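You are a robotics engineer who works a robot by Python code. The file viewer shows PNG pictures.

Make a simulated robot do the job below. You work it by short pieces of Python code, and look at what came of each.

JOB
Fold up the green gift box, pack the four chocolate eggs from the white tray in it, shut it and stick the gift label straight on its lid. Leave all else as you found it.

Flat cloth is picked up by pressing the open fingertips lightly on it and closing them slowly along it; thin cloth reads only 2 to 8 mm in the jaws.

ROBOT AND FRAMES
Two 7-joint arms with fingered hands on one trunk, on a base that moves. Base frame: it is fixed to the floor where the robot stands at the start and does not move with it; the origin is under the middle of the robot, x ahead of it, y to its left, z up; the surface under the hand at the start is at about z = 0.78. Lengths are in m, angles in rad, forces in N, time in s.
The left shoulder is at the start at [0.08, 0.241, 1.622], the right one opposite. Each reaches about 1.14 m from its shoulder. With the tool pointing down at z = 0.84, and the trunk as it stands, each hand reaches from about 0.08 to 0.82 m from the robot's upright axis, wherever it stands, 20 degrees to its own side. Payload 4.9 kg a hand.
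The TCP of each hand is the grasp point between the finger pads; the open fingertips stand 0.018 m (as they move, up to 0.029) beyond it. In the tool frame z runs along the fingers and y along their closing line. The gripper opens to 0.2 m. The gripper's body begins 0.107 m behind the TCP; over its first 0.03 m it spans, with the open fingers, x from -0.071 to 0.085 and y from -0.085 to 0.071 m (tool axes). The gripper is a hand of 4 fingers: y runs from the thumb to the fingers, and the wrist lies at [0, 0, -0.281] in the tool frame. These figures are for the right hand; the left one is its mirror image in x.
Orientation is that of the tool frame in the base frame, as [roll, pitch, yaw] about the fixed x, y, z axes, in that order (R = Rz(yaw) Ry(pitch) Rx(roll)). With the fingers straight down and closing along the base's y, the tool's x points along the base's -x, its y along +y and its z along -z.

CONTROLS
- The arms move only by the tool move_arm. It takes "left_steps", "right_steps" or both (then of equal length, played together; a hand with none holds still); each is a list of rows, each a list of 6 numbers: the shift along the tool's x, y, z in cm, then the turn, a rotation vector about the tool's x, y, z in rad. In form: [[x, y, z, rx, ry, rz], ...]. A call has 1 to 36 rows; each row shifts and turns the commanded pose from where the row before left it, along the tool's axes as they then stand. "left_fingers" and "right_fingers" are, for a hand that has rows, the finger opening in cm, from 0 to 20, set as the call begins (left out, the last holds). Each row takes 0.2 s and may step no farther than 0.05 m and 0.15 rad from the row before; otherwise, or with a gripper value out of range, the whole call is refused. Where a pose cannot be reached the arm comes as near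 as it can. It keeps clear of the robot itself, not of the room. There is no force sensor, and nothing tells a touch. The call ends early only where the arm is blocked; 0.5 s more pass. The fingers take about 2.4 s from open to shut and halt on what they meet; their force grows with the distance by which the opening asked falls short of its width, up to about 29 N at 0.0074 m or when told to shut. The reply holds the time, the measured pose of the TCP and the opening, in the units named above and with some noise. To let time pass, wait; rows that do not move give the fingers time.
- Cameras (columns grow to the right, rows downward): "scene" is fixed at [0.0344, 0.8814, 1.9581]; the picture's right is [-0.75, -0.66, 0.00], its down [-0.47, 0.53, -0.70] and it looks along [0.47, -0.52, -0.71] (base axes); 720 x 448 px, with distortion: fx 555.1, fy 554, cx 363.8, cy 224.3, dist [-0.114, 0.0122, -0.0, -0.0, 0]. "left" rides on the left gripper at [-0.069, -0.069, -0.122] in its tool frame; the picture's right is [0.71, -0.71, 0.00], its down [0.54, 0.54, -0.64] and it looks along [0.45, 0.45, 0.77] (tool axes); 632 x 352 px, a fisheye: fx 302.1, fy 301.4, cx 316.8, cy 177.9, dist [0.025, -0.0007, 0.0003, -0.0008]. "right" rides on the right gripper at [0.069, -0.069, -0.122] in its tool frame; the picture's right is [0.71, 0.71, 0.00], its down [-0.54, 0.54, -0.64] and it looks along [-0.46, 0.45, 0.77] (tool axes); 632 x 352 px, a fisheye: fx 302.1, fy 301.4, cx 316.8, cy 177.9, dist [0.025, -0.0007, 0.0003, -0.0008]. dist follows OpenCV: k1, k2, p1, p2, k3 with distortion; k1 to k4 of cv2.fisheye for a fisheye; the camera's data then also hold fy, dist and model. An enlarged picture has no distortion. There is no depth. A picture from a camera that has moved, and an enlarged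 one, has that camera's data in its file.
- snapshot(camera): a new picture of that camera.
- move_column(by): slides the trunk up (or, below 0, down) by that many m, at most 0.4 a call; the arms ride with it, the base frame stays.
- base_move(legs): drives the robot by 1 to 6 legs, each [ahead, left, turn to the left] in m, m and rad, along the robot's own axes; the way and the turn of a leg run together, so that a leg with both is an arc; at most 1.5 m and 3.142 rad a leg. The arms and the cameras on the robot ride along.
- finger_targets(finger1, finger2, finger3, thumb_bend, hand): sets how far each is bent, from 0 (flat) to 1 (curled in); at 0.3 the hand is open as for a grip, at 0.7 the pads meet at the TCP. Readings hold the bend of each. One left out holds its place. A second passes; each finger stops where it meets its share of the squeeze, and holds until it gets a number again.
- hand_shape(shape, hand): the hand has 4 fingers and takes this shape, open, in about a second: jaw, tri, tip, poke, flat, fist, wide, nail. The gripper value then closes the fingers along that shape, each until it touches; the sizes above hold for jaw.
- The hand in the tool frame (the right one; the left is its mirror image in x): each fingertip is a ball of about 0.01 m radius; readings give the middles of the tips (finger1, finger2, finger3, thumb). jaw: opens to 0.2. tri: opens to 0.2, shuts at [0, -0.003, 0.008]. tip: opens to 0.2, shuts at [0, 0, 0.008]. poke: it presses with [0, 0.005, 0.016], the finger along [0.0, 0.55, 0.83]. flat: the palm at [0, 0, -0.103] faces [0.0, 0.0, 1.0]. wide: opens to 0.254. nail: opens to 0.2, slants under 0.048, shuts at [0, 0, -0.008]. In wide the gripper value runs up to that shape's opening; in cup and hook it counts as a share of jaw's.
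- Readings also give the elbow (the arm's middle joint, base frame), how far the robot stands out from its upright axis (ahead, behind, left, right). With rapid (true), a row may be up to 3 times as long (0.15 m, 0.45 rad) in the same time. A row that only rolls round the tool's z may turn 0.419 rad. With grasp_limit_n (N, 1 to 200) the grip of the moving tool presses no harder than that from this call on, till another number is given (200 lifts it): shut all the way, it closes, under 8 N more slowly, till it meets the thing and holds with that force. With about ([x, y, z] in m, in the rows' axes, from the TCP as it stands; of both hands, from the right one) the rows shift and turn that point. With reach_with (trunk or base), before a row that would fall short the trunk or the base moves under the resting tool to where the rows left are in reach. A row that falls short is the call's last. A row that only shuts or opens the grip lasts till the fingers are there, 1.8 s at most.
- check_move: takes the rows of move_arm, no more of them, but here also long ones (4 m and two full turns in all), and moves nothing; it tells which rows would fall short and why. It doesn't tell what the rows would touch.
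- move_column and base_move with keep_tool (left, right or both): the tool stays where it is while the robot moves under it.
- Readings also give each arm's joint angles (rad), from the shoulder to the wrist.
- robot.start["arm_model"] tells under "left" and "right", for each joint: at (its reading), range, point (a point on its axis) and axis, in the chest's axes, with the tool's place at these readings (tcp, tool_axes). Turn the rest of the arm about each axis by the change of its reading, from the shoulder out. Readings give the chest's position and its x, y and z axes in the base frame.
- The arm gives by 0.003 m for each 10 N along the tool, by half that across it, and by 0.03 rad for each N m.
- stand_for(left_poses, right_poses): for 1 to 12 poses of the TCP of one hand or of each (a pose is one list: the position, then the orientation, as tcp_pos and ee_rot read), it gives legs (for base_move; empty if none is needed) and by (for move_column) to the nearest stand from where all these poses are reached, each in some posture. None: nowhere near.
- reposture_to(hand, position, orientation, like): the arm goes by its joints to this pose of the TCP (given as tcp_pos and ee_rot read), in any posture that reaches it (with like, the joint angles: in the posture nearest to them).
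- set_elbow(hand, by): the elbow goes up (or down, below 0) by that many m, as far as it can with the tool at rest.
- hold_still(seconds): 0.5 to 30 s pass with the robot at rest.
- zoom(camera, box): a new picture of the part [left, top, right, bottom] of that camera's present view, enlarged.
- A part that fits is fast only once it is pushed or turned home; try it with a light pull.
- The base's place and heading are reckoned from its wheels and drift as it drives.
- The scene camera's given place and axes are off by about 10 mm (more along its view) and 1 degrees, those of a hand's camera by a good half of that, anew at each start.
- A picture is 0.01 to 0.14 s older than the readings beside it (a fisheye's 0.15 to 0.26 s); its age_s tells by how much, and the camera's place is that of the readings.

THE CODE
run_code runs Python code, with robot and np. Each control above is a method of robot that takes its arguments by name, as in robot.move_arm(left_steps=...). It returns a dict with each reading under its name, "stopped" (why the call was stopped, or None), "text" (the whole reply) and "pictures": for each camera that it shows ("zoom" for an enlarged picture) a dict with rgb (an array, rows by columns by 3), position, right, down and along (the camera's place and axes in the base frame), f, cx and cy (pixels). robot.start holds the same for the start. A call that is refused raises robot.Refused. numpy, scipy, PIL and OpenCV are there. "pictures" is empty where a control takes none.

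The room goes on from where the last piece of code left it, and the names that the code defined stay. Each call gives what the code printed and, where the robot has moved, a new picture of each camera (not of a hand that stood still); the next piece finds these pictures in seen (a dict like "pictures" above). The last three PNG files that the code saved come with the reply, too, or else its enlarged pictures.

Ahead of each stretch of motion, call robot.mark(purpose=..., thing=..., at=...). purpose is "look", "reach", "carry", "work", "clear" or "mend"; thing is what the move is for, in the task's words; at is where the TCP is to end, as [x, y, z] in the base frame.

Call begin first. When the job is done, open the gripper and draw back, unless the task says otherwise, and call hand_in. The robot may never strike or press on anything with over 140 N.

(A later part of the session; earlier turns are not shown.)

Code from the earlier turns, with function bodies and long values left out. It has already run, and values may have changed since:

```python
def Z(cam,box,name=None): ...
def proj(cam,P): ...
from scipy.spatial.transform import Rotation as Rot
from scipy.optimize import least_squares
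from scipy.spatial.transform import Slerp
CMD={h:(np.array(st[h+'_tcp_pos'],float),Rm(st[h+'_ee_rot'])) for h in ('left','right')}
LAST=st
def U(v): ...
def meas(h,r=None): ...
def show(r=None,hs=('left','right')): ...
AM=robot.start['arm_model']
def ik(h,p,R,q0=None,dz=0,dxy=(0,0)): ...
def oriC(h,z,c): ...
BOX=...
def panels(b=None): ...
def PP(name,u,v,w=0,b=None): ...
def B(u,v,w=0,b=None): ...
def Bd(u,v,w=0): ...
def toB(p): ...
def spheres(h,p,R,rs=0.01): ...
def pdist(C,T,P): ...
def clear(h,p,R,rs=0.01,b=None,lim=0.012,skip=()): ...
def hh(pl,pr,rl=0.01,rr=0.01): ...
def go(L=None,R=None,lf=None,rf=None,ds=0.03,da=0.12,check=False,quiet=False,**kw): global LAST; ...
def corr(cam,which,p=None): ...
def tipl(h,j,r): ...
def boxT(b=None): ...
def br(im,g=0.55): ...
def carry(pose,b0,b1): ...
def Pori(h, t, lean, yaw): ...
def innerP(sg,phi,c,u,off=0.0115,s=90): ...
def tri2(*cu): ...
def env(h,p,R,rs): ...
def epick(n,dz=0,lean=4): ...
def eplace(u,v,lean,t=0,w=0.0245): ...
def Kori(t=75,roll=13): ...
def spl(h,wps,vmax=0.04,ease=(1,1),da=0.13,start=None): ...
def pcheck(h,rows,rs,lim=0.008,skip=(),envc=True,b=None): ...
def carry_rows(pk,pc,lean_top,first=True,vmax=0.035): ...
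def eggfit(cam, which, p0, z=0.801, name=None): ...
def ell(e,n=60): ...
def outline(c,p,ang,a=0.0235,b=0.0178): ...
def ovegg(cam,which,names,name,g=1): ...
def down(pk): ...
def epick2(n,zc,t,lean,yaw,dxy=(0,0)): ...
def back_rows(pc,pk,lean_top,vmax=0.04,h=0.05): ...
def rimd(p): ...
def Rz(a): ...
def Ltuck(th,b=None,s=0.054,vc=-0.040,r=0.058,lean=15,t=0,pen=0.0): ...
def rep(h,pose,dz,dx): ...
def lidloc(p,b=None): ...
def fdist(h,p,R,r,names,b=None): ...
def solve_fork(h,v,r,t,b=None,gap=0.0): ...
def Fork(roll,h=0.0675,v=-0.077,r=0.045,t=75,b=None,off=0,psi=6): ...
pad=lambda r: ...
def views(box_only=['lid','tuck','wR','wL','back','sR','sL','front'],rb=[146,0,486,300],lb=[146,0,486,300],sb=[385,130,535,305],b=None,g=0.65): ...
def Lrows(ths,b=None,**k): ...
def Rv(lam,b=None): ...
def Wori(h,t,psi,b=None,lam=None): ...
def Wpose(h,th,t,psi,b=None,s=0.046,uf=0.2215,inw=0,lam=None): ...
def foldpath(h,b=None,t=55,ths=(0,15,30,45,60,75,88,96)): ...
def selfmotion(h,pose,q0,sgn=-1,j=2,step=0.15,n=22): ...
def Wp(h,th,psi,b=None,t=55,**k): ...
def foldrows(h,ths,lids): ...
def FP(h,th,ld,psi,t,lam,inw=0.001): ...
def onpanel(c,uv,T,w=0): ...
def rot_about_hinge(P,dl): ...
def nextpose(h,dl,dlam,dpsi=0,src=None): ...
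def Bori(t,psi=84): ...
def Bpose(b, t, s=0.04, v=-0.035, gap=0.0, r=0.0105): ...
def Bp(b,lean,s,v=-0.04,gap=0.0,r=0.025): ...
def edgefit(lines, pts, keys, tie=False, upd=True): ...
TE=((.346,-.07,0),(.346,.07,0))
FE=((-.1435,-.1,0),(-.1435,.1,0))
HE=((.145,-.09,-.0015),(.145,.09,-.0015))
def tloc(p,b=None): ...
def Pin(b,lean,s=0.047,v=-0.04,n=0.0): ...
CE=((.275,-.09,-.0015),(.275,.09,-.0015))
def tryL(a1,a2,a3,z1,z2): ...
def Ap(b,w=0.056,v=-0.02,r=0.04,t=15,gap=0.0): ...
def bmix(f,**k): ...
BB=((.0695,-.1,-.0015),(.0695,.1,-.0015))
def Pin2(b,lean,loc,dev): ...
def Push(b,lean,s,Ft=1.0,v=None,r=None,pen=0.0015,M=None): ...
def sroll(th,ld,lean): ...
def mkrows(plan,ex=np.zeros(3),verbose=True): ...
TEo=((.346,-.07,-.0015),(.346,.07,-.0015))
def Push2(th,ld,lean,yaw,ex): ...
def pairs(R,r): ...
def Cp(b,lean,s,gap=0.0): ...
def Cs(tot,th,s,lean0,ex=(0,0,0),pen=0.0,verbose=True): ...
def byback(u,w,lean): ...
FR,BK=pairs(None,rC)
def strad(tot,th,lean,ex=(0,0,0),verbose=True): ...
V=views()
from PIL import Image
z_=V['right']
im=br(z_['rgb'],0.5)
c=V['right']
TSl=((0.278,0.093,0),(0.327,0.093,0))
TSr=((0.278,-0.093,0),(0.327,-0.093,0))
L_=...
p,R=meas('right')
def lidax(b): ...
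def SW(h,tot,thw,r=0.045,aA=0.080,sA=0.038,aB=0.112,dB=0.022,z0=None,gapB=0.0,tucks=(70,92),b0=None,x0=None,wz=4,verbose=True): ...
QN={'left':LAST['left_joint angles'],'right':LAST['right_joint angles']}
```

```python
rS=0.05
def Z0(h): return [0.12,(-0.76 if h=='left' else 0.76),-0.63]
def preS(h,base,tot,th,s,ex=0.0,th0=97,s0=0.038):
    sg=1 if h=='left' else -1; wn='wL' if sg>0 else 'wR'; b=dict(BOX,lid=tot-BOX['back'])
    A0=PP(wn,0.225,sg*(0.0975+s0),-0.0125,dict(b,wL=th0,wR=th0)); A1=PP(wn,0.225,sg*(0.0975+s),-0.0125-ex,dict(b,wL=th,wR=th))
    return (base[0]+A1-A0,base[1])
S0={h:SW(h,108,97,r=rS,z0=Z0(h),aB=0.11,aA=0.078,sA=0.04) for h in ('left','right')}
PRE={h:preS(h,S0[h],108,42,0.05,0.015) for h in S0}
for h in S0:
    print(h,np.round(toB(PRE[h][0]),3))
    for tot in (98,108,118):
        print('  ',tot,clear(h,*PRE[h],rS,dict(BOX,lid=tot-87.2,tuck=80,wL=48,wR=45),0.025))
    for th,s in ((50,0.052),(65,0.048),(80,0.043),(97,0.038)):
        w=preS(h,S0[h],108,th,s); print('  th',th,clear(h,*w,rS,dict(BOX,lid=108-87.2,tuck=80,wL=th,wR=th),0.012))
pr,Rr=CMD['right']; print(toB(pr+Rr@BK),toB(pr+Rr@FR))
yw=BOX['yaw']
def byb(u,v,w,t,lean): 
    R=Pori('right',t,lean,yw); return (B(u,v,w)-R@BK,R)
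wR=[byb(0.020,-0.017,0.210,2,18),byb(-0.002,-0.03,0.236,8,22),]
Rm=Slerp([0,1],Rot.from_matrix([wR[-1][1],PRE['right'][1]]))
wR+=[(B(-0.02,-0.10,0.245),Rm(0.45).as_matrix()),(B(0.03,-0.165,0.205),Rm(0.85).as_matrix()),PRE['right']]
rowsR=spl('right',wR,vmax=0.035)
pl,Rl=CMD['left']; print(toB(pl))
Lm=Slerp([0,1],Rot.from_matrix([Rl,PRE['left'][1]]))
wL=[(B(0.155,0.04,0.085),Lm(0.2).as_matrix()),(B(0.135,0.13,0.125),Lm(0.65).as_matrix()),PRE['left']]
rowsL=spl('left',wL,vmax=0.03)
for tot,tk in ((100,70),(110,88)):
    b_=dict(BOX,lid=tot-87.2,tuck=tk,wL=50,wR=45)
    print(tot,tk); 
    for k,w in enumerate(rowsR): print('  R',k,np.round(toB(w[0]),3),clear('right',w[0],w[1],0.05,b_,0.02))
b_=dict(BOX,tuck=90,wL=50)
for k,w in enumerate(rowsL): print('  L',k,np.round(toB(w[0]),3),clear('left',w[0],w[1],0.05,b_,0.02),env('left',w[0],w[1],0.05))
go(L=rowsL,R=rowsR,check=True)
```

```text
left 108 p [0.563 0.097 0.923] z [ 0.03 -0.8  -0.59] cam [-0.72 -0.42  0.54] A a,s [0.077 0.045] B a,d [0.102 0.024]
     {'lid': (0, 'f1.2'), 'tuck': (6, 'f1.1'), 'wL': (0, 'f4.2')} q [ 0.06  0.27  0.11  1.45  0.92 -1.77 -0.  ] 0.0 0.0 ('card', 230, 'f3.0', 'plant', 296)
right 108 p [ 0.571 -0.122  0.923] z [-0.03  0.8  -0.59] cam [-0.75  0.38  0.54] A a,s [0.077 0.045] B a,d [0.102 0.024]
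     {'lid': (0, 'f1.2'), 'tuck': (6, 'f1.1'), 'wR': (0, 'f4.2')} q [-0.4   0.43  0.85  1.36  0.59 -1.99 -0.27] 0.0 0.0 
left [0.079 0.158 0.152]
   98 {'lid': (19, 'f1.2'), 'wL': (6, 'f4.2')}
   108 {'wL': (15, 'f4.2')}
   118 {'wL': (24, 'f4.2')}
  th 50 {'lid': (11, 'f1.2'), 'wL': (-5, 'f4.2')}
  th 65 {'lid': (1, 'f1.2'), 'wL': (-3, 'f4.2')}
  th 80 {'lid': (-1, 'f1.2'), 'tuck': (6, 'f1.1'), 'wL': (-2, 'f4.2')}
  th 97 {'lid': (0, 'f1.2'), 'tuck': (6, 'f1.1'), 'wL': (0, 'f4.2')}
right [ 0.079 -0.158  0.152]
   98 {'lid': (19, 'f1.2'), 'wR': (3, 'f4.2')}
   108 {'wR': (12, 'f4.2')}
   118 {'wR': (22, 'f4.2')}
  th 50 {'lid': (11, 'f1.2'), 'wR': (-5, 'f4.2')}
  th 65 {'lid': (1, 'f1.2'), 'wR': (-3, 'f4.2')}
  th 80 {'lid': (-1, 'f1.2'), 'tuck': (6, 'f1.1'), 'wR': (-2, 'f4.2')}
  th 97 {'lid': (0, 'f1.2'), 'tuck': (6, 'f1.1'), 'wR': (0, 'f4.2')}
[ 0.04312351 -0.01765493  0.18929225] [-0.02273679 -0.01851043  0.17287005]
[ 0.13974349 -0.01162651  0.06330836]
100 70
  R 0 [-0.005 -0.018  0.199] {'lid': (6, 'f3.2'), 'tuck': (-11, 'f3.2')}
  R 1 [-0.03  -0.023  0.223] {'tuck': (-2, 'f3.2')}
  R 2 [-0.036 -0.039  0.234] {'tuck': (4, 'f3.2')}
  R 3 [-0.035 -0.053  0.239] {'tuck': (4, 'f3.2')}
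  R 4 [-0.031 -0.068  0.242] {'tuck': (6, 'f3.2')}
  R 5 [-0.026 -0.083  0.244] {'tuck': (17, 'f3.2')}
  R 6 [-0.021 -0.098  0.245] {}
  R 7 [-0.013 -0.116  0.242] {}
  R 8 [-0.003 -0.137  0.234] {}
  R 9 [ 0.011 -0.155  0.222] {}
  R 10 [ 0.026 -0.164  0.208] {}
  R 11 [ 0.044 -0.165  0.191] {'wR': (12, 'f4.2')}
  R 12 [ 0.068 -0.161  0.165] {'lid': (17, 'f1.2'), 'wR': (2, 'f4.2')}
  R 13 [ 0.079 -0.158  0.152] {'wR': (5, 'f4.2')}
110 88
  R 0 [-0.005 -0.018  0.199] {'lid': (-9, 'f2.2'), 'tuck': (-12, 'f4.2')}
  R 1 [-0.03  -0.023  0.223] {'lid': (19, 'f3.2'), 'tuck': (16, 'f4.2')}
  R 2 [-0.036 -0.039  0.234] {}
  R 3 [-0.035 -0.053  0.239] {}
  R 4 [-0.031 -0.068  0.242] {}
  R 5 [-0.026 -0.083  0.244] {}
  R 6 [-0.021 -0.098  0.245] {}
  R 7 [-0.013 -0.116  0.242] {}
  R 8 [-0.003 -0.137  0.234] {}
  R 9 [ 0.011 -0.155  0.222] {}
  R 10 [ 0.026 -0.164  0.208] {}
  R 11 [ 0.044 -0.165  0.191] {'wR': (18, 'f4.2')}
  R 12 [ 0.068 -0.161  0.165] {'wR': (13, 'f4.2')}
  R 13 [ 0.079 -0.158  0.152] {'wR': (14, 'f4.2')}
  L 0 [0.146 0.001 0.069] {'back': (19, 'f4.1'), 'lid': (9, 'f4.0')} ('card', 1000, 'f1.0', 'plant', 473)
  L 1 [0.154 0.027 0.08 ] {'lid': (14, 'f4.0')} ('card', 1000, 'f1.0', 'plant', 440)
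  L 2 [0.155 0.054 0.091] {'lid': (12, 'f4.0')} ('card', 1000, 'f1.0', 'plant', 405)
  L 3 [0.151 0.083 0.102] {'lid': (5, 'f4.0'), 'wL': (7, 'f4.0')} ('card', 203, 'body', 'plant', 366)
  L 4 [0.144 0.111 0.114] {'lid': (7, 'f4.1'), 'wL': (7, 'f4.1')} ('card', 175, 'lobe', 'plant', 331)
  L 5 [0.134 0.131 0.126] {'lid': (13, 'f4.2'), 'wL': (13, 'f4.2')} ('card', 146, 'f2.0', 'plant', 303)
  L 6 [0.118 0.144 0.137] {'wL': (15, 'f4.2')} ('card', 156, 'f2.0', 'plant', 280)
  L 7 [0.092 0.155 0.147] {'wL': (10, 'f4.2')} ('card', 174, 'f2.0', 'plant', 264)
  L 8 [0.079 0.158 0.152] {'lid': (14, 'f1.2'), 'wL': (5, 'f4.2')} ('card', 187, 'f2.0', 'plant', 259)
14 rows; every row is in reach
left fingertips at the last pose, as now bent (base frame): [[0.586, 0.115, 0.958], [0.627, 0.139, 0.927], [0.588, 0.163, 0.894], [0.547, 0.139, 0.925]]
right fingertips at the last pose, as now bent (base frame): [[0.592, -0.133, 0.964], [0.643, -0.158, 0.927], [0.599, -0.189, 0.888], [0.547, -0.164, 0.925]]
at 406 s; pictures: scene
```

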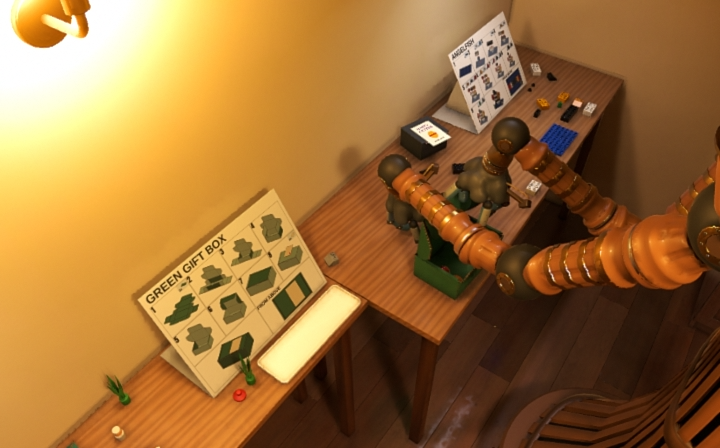

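```python
PRE={h:preS(h,S0[h],108,42,0.05,0.024) for h in S0}
wR=[byb(0.022,-0.017,0.210,2,18),byb(-0.002,-0.028,0.240,8,22)]
Rm=Slerp([0,1],Rot.from_matrix([wR[-1][1],PRE['right'][1]]))
wR+=[(B(-0.02,-0.10,0.252),Rm(0.45).as_matrix()),(B(0.035,-0.178,0.212),Rm(0.85).as_matrix()),PRE['right']]
rowsR=spl('right',wR,vmax=0.033)
wL=[(B(0.160,0.04,0.085),Lm(0.2).as_matrix()),(B(0.147,0.135,0.122),Lm(0.6).as_matrix()),PRE['left']]
rowsL=spl('left',wL,vmax=0.02)
print(len(rowsL),len(rowsR))
rowsL=[(CMD['left'][0],CMD['left'][1],1)]*max(0,len(rowsR)-len(rowsL))+rowsL
for tot,tk in ((100,70),(110,88)):
    b_=dict(BOX,lid=tot-87.2,tuck=tk,wL=50,wR=45)
    print([ (k,clear('right',w[0],w[1],0.05,b_,0.012)) for k,w in enumerate(rowsR) if clear('right',w[0],w[1],0.05,b_,0.012)])
print([(k,clear('left',w[0],w[1],0.05,dict(BOX,lid=10),0.012)) for k,w in enumerate(rowsL) if clear('left',w[0],w[1],0.05,dict(BOX,lid=10),0.012)])
print([hh(a[:2],b[:2],0.05,0.05)[0] for a,b in zip(rowsL,rowsR)])
import io,contextlib
def chk(**k):
    s=io.StringIO()
    with contextlib.redirect_stdout(s): go(check=True,**k)
    t=s.getvalue(); ok='every row is in reach' in t
    print(t.split('\n')[0] if ok else t); return ok
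if chk(L=rowsL,R=rowsR):
    robot.mark(purpose='reach',thing='lid wings of the green gift box',at=PRE['right'][0].tolist())
    go(L=rowsL,R=rowsR,lf=8.0,rf=8.0)
    V=views(b=dict(BOX,lid=20,tuck=85),rb=[106,0,526,352],lb=[106,0,526,352])
```

```text
13 14
[(0, {'lid': (5, 'f3.2'), 'tuck': (-11, 'f3.2')}), (1, {'tuck': (-1, 'f3.2')}), (2, {'tuck': (9, 'f3.2')}), (3, {'tuck': (9, 'f3.2')}), (4, {'tuck': (10, 'f3.2')})]
[(0, {'lid': (-8, 'f2.2'), 'tuck': (-12, 'f4.2')})]
[(0, {'lid': (8, 'f4.0')})]
[44, 78, 103, 104, 107, 124, 154, 194, 234, 256, 260, 248, 237, 233]
14 rows; every row is in reach
Traceback (most recent call last):
  File "code287", line 23, in <module>
    go(L=rowsL,R=rowsR,lf=8.0,rf=8.0)
    ~~^^^^^^^^^^^^^^^^^^^^^^^^^^^^^^^
  File "code62", line 31, in go
    if not quiet: show(r,tuple(P))
                  ~~~~^^^^^^^^^^^^
  File "code12", line 29, in show
    p,R=meas(h,r); pc,Rc=CMD[h]
        ~~~~^^^^^
  File "code12", line 11, in meas
    r=r or LAST; return np.array(r[h+'_tcp_pos']),Rm(r[h+'_ee_rot'])
                                                  ~~^^^^^^^^^^^^^^^^
ValueError: Interpolation times must be within the range [0, 1], both inclusive.
at 410 s; pictures: scene, right, left
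```

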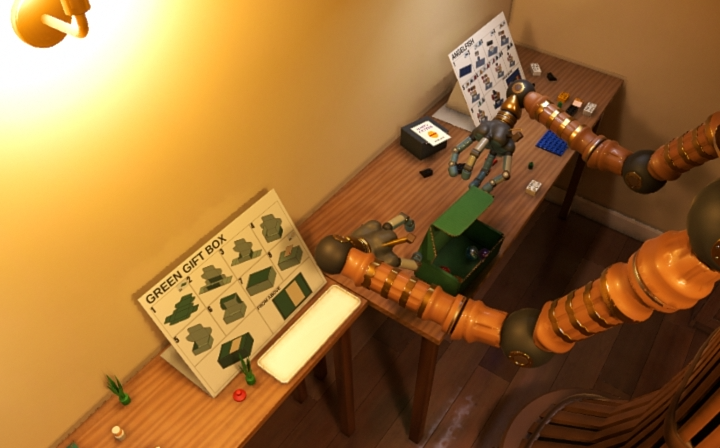

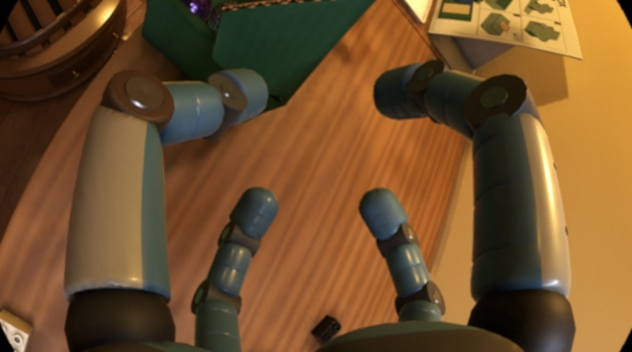

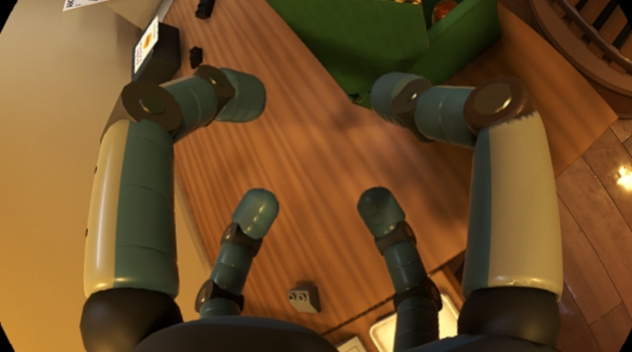

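```python
def Rm(e): return Rot.from_euler('xyz',e).as_matrix()
show()
V=views(b=dict(BOX,lid=20,tuck=85),rb=[90,0,420,200],lb=[230,0,560,200],sb=[400,170,520,305],g=0.55)
```

```text
left tcp [0.5933 0.1518 0.9335] err mm [ 0.4 -0.   0.6] rot err [ 0.    -0.004 -0.002] w 0.0821 q [0.166, 0.356, 0.091, 1.358, 0.918, -1.827, -0.065]
   tips [[-0.0504, 0.0009, 0.0085], [0.0005, 0.0494, 0.0079], [0.0502, 0.0008, 0.0074], [-0.0001, -0.0501, 0.0075]]
right tcp [ 0.6039 -0.1756  0.9348] err mm [-0.2 -0.4  1.9] rot err [0.    0.004 0.   ] w 0.0801 q [0.363, 0.438, -0.175, 1.248, 1.012, -1.824, -0.098]
   tips [[0.05, -0.0002, 0.008], [0.0, 0.0499, 0.0075], [-0.0502, -0.0001, 0.007], [-0.0005, -0.0496, 0.0079]]
t 410.5 stopped None
at 410 s; pictures: a.png, b.png, c.png
```

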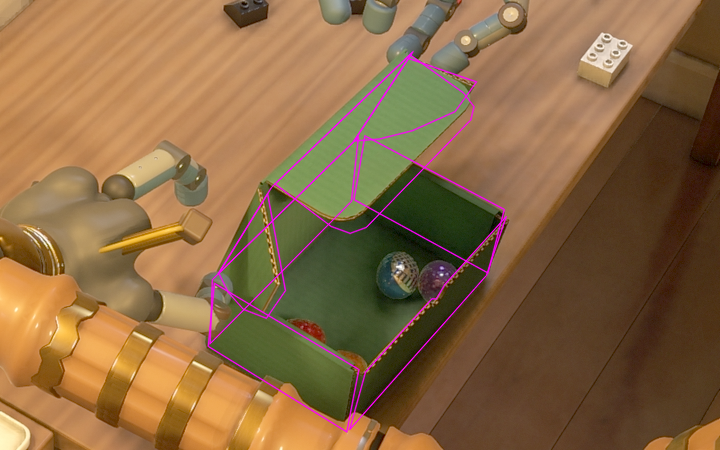

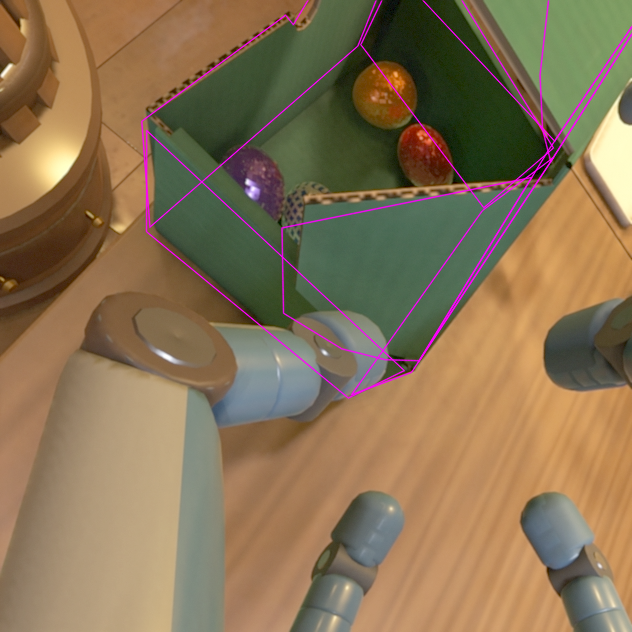

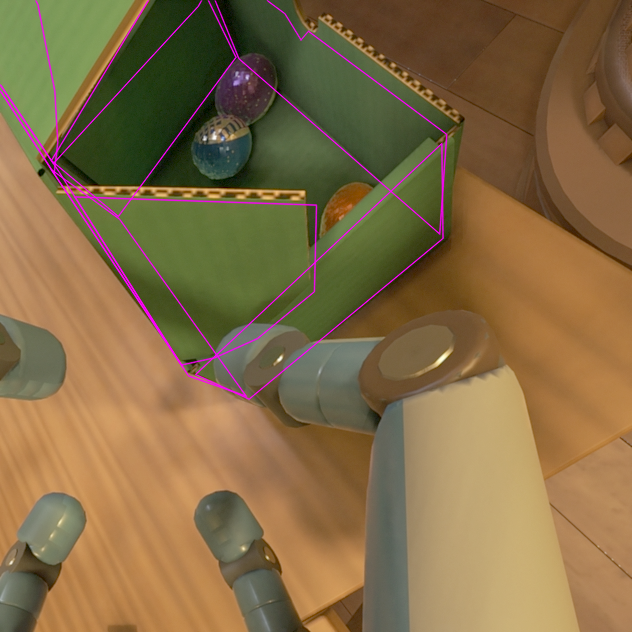

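```python
cr,cl,cs=V['right'],V['left'],V['scene']
pts=[('right',cr,(302,199),'wR',(.243,-.167)),('right',cr,(297,288),'wR',(.200,-.167)),('right',cr,(552,182),'wR',(.266,-.0975)),('right',cr,(148,110),'front',(-.1435,-.1052)),('right',cr,(149,228),'base',(-.068,-.1085)),('right',cr,(350,397),'base',(.068,-.1085)),
('left',cl,(304,194),'wL',(.243,.167)),('left',cl,(58,190),'wL',(.266,.0975)),('left',cl,(463,120),'front',(-.1435,.1052)),('left',cl,(450,236),'base',(-.068,.1085)),
('scene',cs,(262,185),'lid',(.275,.0975)),('scene',cs,(276,283),'wL',(.243,.167)),('scene',cs,(209,345),'base',(.068,.1085)),('scene',cs,(504,212),'front',(-.1435,-.1052))]
lines=[('scene',cs,(370,200),'tuck',*TEo),('scene',cs,(455,122),'tuck',*TEo),('scene',cs,(310,210),'tuck',*TSl),('left',cl,(135,8),'tuck',*TSl),('right',cr,(472,8),'tuck',*TSr)]
BOX.update(lid=17,tuck=78)
edgefit(lines,pts,['x','y','yaw','lid','tuck','wL','wR'])
V=views(rb=[90,0,420,200],lb=[230,0,560,200],sb=[400,170,520,305],g=0.55)
```

```text
{'x': 0.5112, 'y': -0.012, 'yaw': 2.4992, 'lid': 16.2958, 'tuck': 80.8135, 'wL': 58.2371, 'wR': 51.9317} [0.2, 0.5, -2.0, -0.4, 0.7, 2.1, -2.7, 4.0, -1.6, -0.5, 0.3, -2.2, 2.1, 0.6, 2.1, 8.6, -4.2, 6.3, 0.6, -0.4, 0.3, -0.7, 4.2, 0.9, -0.8, 2.2, 0.5, 2.9, -2.1, 3.3, -1.8, 4.6, 0.7]
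at 410 s; pictures: a.png, b.png, c.png
```

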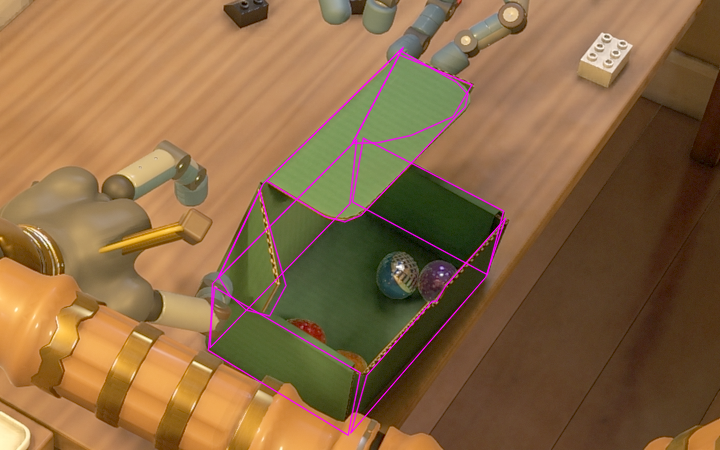

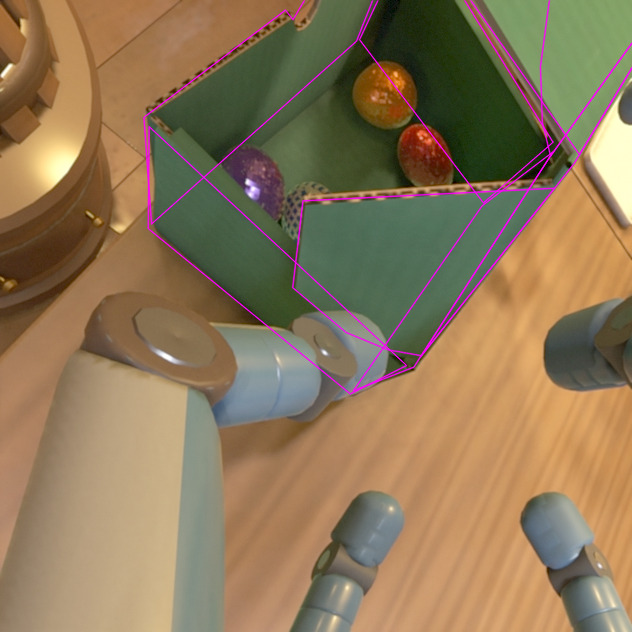

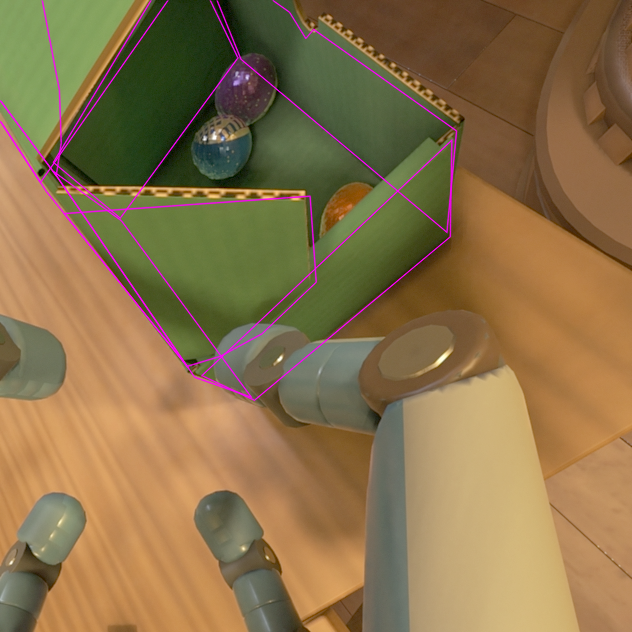

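```python
QN={'left':LAST['left_joint angles'],'right':LAST['right_joint angles']}
S1={h:SW(h,101,101,r=rS,z0=Z0(h),aB=0.11,aA=0.078,sA=0.042,tucks=(78,85)) for h in ('left','right')}
rows={}
for h in S1:
    w=[preS(h,S1[h],101,th,s,0,101,0.045) for th,s in ((55,0.052),(75,0.049))]+[S1[h]]
    rows[h]=spl(h,w,vmax=0.012)
    print(h,len(rows[h]))
    for th,ww in zip((55,75,101),w): print('  ',th,clear(h,*ww,rS,dict(BOX,wL=th,wR=th),0.012))
def same(rows):
    n_=max(len(v) for v in rows.values())
    for h in rows:
        if len(rows[h])<n_: rows[h]=[(CMD[h][0],CMD[h][1],1)]*(n_-len(rows[h]))+rows[h]
same(rows)
if chk(L=rows['left'],R=rows['right']):
    robot.mark(purpose='work',thing='lid wings of the green gift box',at=S1['right'][0].tolist())
    go(L=rows['left'],R=rows['right'])
    V=views(b=dict(BOX,wL=95,wR=95),rb=[120,0,450,200],lb=[200,0,530,200],sb=[400,170,520,305],g=0.55)
```

```text
left 101 p [0.566 0.099 0.925] z [-0.01 -0.81 -0.58] cam [-0.61 -0.46  0.65] A a,s [0.079 0.046] B a,d [0.103 0.024]
     {'lid': (0, 'f1.2'), 'tuck': (6, 'f1.1'), 'wL': (0, 'f4.2')} q [ 0.09  0.3   0.08  1.4   0.94 -1.79  0.14] 0.0 0.0 ('card', 209, 'lobe', 'plant', 289)
right 101 p [ 0.575 -0.118  0.924] z [-0.08  0.81 -0.58] cam [-0.64  0.4   0.66] A a,s [0.08  0.047] B a,d [0.103 0.024]
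     {'lid': (0, 'f1.2'), 'tuck': (6, 'f1.1'), 'wR': (0, 'f4.2')} q [ 0.3   0.38 -0.18  1.28  1.03 -1.8   0.09] 0.0 0.0 
left 7
   55 {'wL': (1, 'f4.2')}
   75 {'lid': (7, 'f1.2'), 'wL': (0, 'f4.2')}
   101 {'lid': (5, 'f1.2'), 'tuck': (11, 'f1.1'), 'wL': (-1, 'f4.2')}
right 7
   55 {'wR': (1, 'f4.2')}
   75 {'lid': (7, 'f1.2'), 'wR': (0, 'f4.2')}
   101 {'lid': (5, 'f1.2'), 'tuck': (11, 'f1.1'), 'wR': (-1, 'f4.2')}
7 rows; every row is in reach
left tcp [0.5647 0.0987 0.9247] err mm [-1.4 -0.7  0.1] rot err [ 0.003  0.    -0.002] w 0.0798 q [0.087, 0.291, 0.082, 1.426, 0.937, -1.801, 0.15]
   tips [[-0.0504, 0.0009, 0.0085], [0.0005, 0.0494, 0.0079], [0.0502, 0.0008, 0.0074], [-0.0001, -0.0501, 0.0075]]
right tcp [ 0.5718 -0.1174  0.9253] err mm [-3.2  1.   0.9] rot err [-0.007  0.006  0.005] w 0.0823 q [0.314, 0.37, -0.211, 1.316, 1.033, -1.81, 0.117]
   tips [[0.05, -0.0002, 0.008], [0.0, 0.0499, 0.0075], [-0.0502, -0.0001, 0.007], [-0.0005, -0.0496, 0.0079]]
t 412.3 stopped None
at 413 s; pictures: scene, right, left, a.png, b.png, c.png
```

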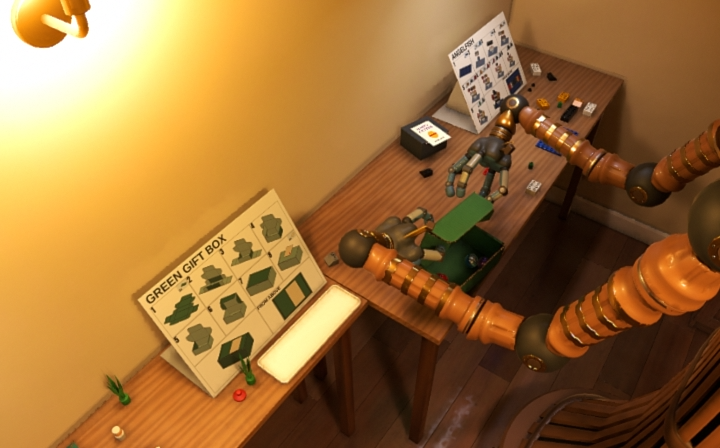

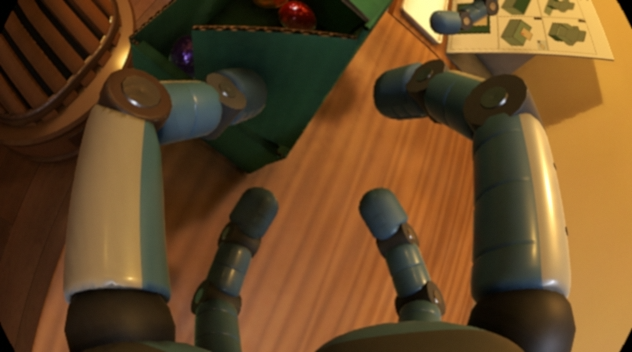

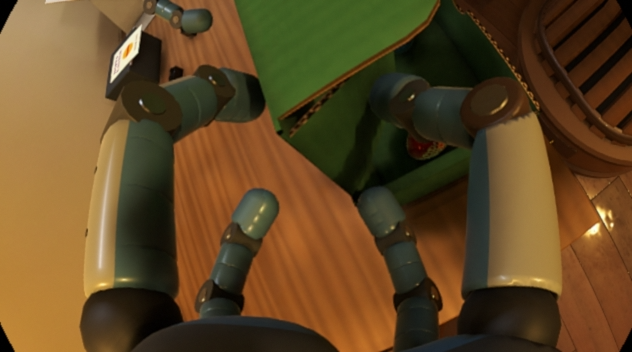

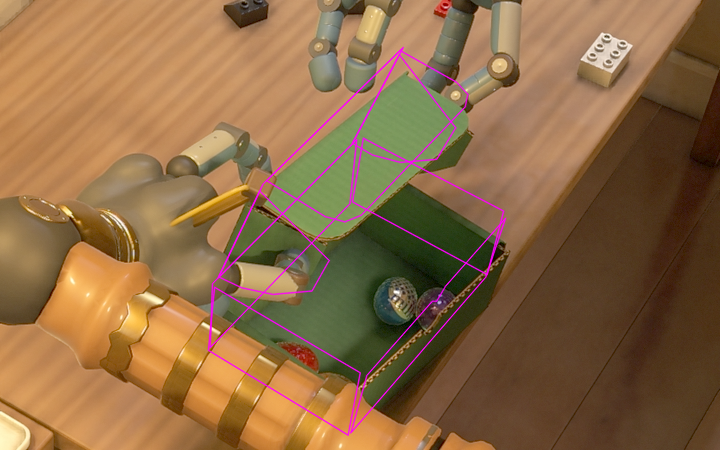

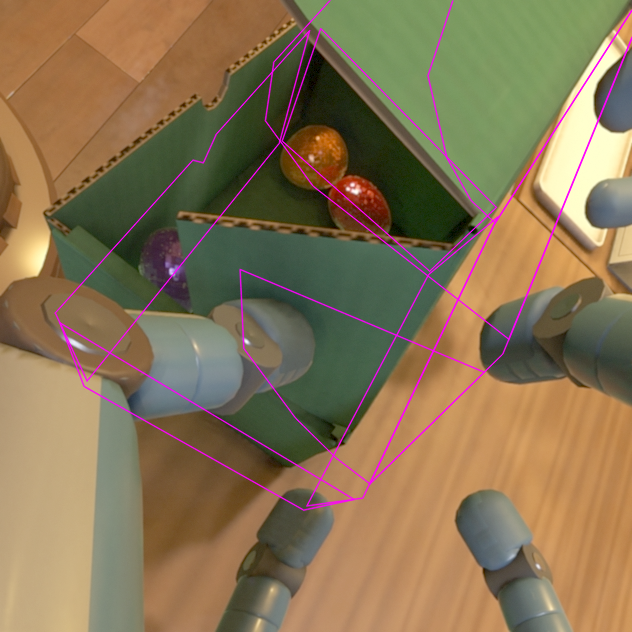

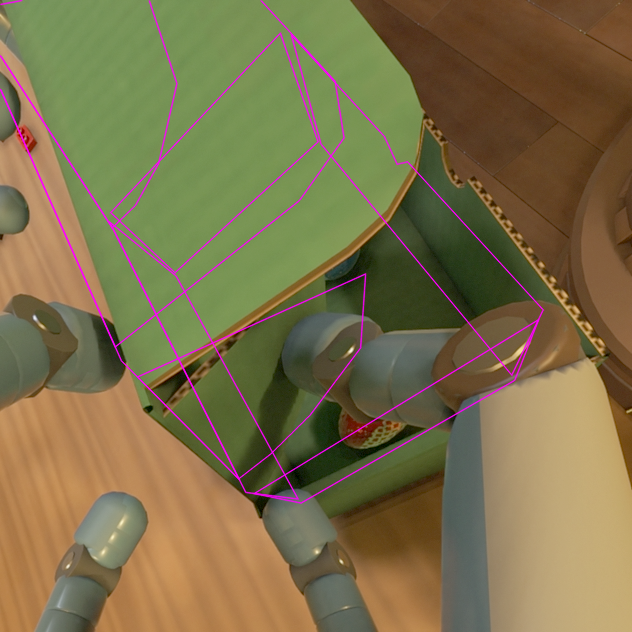

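```python
cr,cl,cs=V['right'],V['left'],V['scene']
pts=[('right',cr,(178,216),'wR',(.243,-.167)),('right',cr,(452,246),'wR',(.266,-.0975)),('right',cr,(47,214),'front',(-.1435,-.1052)),('right',cr,(285,467),'base',(.068,-.1085)),('right',cr,(338,447),'back',(.145,-.1052)),
('left',cl,(165,412),'wL',(.266,.0975)),('left',cl,(606,355),'front',(-.1435,.1052)),('left',cl,(262,513),'back',(.145,.1052)),
('scene',cs,(507,252),'front',(-.1435,-.1052)),('scene',cs,(363,388),'front',(-.1435,.1052)),('scene',cs,(408,73),'lid',(.275,-.0975)),('scene',cs,(473,135),'wR',(.243,-.167))]
WT={'wL':((.266,.0975,0),(.243,.167,0)),'wR':((.266,-.0975,0),(.243,-.167,0))}
lines=[('scene',cs,(355,228),'tuck',*TEo),('scene',cs,(452,147),'tuck',*TEo),('left',cl,(300,290),'tuck',*TSl),('right',cr,(300,18),'tuck',*TSr),('left',cl,(235,343),'wL',*WT['wL']),('right',cr,(560,110),'lid',*CE),('left',cl,(60,190),'lid',*CE)]
BOX.update(wL=115,wR=78,x=0.495,y=0.0)
edgefit(lines,pts,['x','y','yaw','lid','tuck','wL','wR'])
V=views(rb=[120,0,450,200],lb=[200,0,530,200],sb=[400,170,520,305],g=0.55)
for h,wn in (('left','wL'),('right','wR')):
    p,R=meas(h); A=np.linalg.solve(panels()[wn][0],np.r_[p+R@tipl(h,3,rS),1])[:3]; Bq=lidloc(p+R@tipl(h,0,rS))
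    print(h,'A a,s,n',np.round([A[0]-.145,abs(A[1])-.0975,A[2]],4),'B a,d,n',np.round([Bq[0]-.145,.0975-abs(Bq[1]),Bq[2]],4),clear(h,p,R,rS))
for vv in (-.1085,.1085):
    P=B(-.068,vv); print(P,P[0]-(0.4272-0.1*P[1]))
```

```text
{'x': 0.4969, 'y': 0.0099, 'yaw': -2.3741, 'lid': 15.161, 'tuck': 78.5501, 'wL': 129.4843, 'wR': 74.9393} [-1.7, -0.7, 0.4, 5.0, -1.6, 3.9, 0.3, 1.0, 0.5, -1.1, 1.3, 3.5, -0.3, 1.2, 2.5, 1.0, 2.2, -0.6, -5.6, 5.8, 1.5, -1.7, 2.0, 0.5, 1.2, 2.5, 1.2, -1.9, 0.0, -0.1, -2.6]
left A a,s,n [ 0.0793  0.043  -0.0121] B a,d,n [ 0.1007  0.0413 -0.0223] {'lid': (7, 'f3.2'), 'wL': (0, 'f4.2'), 'sL': (9, 'f3.2'), 'aL': (9, 'f3.2'), 'bL': (12, 'f3.2')}
right A a,s,n [ 0.0775  0.0312 -0.0152] B a,d,n [ 0.0991  0.0096 -0.0329] {'wR': (3, 'f4.2')}
[ 0.42447534 -0.09573787  0.7785    ] -0.012298444246263751
[0.43346431 0.12107587 0.7785    ] 0.01837189621081481
at 413 s; pictures: a.png, b.png, c.png
```

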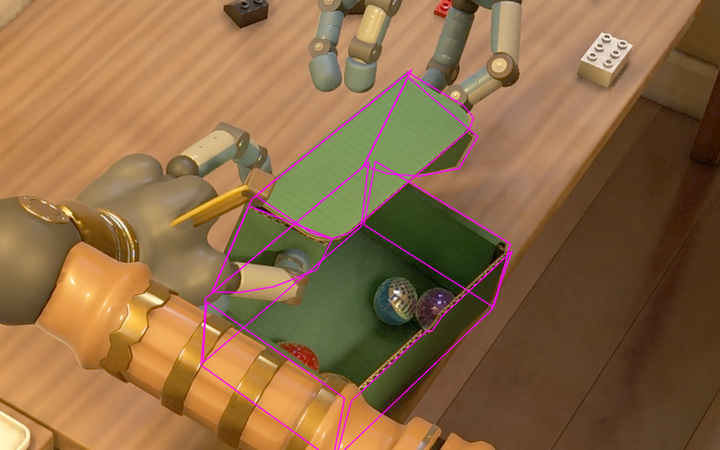

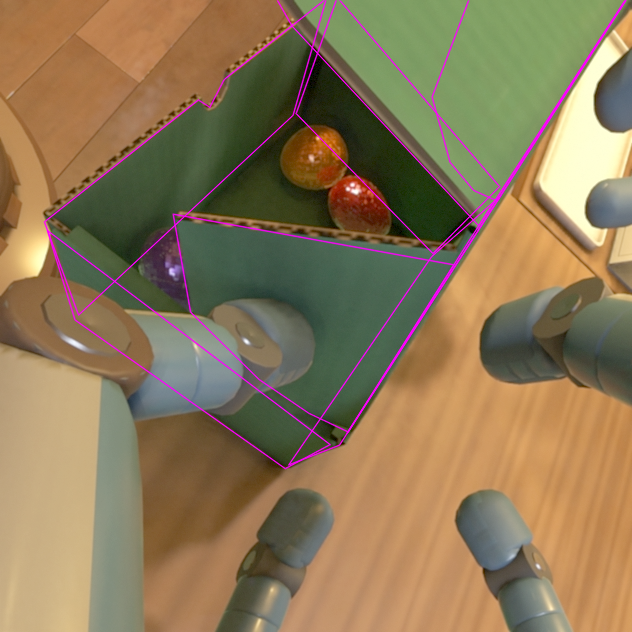

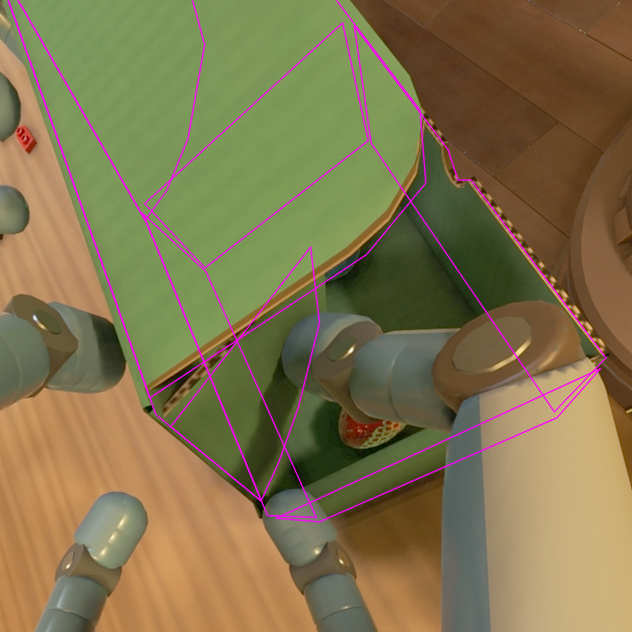

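```python
z1=Z('right',[215,105,305,180]); Image.fromarray(br(z1['rgb'],0.42)).resize((1000,1000),Image.LANCZOS).save('a.png')
z2=Z('left',[290,130,410,240]); Image.fromarray(br(z2['rgb'],0.42)).resize((1000,1000),Image.LANCZOS).save('b.png')
z3=Z('scene',[440,180,520,260]); Image.fromarray(br(z3['rgb'],0.5)).resize((1200,747),Image.LANCZOS).save('c.png')
for th in (52,60,75,90,100):
    b_=dict(BOX,wR=th); print(th,[np.round(toB(PP('wR',u_,-v_,0,b_))*1000).tolist() for u_,v_ in [(.1465,.0975),(.152,.118),(.168,.142),(.200,.167)]])
```

```text
52 [[71.0, -97.0, 80.0], [54.0, -110.0, 82.0], [33.0, -125.0, 93.0], [6.0, -140.0, 120.0]]
60 [[71.0, -97.0, 80.0], [53.0, -108.0, 81.0], [29.0, -120.0, 93.0], [1.0, -132.0, 119.0]]
75 [[71.0, -98.0, 80.0], [51.0, -103.0, 81.0], [25.0, -109.0, 92.0], [-6.0, -115.0, 118.0]]
90 [[71.0, -98.0, 80.0], [50.0, -98.0, 81.0], [23.0, -98.0, 91.0], [-8.0, -98.0, 117.0]]
100 [[71.0, -98.0, 80.0], [51.0, -94.0, 81.0], [24.0, -90.0, 91.0], [-7.0, -85.0, 117.0]]
at 413 s; pictures: a.png, b.png, c.png
```

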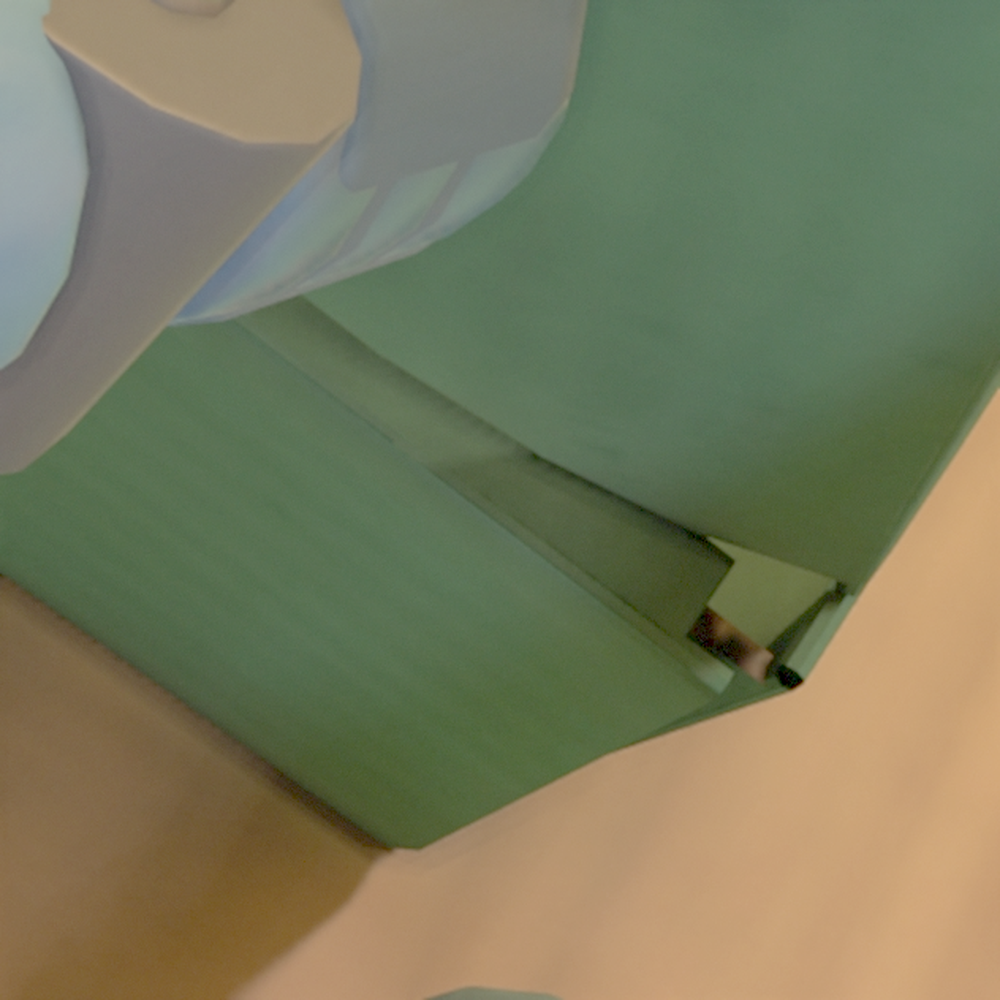

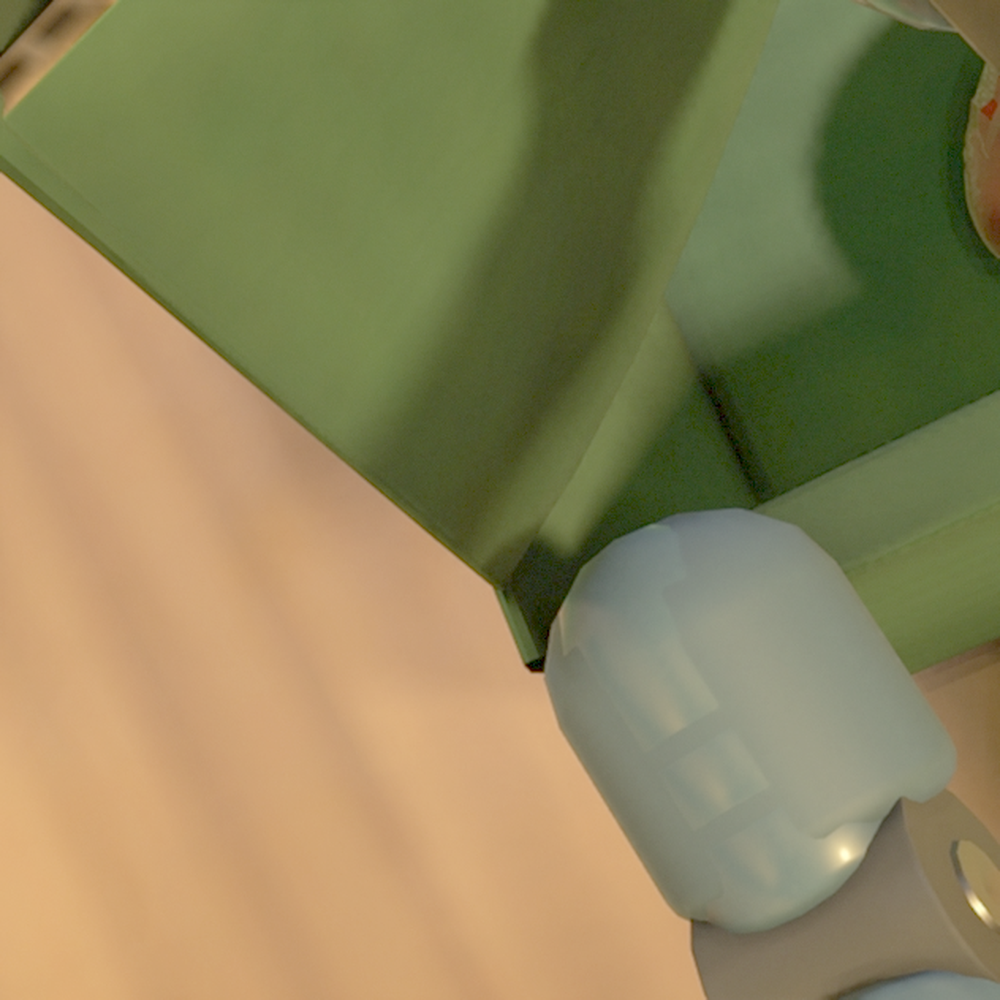

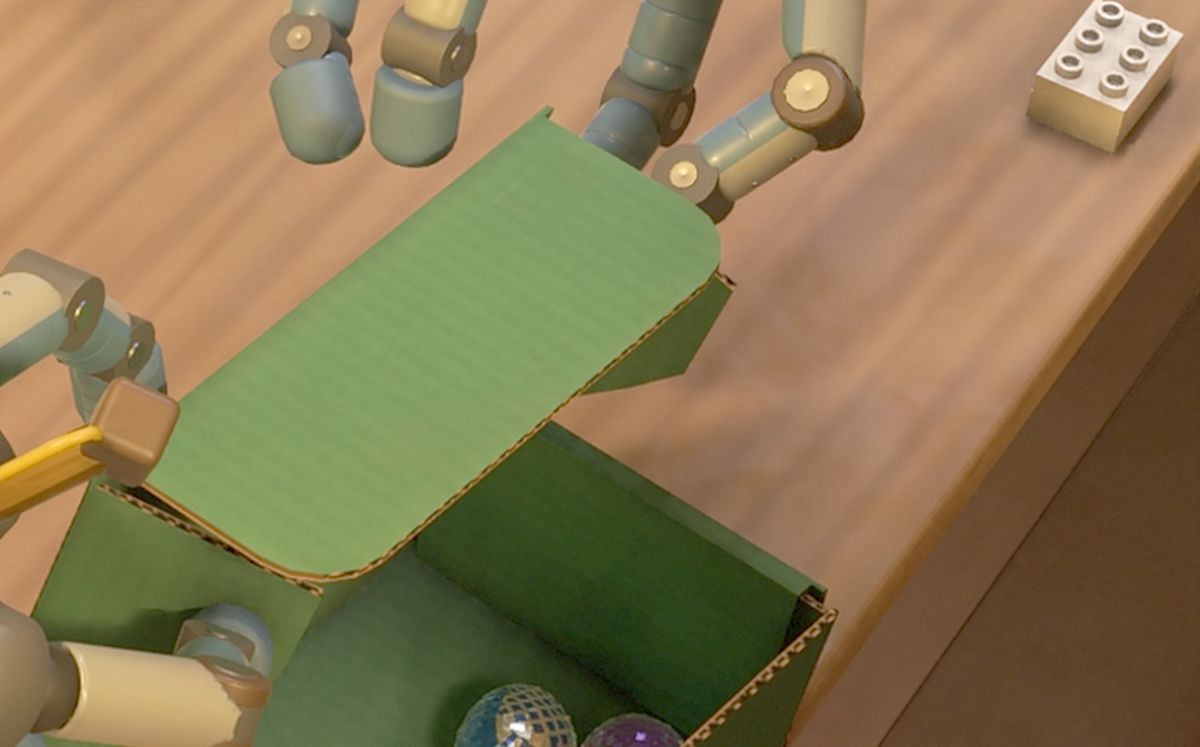

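```python
def where(h,p,R,r,b=None):
    sg=1 if h=='left' else -1
    for j in range(4):
        P=p+R@tipl(h,j,r); l=lidloc(P,b)
        print(h,['f1','f2','f3','th'][j],'lid a,vout,n',np.round([(l[0]-.145)*1000,(sg*l[1]-.0975)*1000,l[2]*1000]),'box',np.round(toB(P)*1000))
for h in ('left','right'):
    where(h,*meas(h),rS)
    print(np.round(meas(h)[1][:,2],2))
```

```text
left f1 lid a,vout,n [101. -41. -22.] box [ 72.  56. 182.]
left f2 lid a,vout,n [ 47.  -7. -53.] box [114.  90. 136.]
left f3 lid a,vout,n [26. 16. 10.] box [ 56. 114. 101.]
left th lid a,vout,n [ 79. -18.  41.] box [ 15.  80. 147.]
[-0.01 -0.81 -0.59]
right f1 lid a,vout,n [ 99. -10. -33.] box [ 83. -88. 182.]
right f2 lid a,vout,n [ 44.  17. -68.] box [ 129. -115.  136.]
right f3 lid a,vout,n [22. 49. -9.] box [  76. -147.  102.]
right th lid a,vout,n [78. 23. 26.] box [  30. -120.  149.]
[-0.09  0.81 -0.58]
at 413 s; pictures: none, as the robot has not moved
```

```python
def about(pose,P,Rr,d=(0,0,0)):
    return (P+Rr@(pose[0]-P)+np.array(d),Rr@pose[1])
a_,n_,v_=lidax(BOX)
pl,Rl=CMD['left']; TH=pl+Rl@tipl('left',3,rS)
for ang in (7,-7):
    w=about(CMD['left'],TH,Rot.from_rotvec(np.deg2rad(ang)*n_).as_matrix()); l=lidloc(w[0]+w[1]@tipl('left',2,rS)); print(ang,l)
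    if l[1]<0.0975+0.014: angL=ang
L1=about(CMD['left'],TH,Rot.from_rotvec(np.deg2rad(angL)*n_).as_matrix(),Bd(0.004,0.0))
where('left',*L1,rS); print(clear('left',*L1,rS,dict(BOX,lid=BOX['lid']-2.5)))
pr,Rr_=CMD['right']
R1=(pr+Bd(0.003,0.002),Rr_); R2=(pr+Bd(0.003,0.017),Rr_)
where('right',*R2,rS)
robot.mark(purpose='work',thing='right lid wing of the green gift box',at=R2[0].tolist())
go(L=[(*L1,2),(*L1,3)],R=[(*R1,2),(*R2,3)])
V=views(b=dict(BOX,wR=97),rb=[120,0,450,200],lb=[200,0,530,200],sb=[400,170,520,305],g=0.55)
```

```text
Traceback (most recent call last):
  File "code214", line 3, in lidloc
    T=panels(b)['lid'][0]; return np.linalg.solve(T,np.r_[p,1])[:3]
      ~~~~~~^^^
  File "code29", line 14, in panels
    b=b or BOX; T0=boxT(b); out={}
                   ~~~~^^^
  File "code127", line 4, in boxT
    return T_(R,(b['x'],b['y'],ZT+TH/2+b.get('z',0)))
  File "code29", line 5, in T_
    M=np.eye(4); M[:3,:3]=R; M[:3,3]=t; return M
                             ~^^^^^^
ValueError: setting an array element with a sequence. The requested array would exceed the maximum number of dimension of 1.
at 413 s; pictures: none, as the robot has not moved
```

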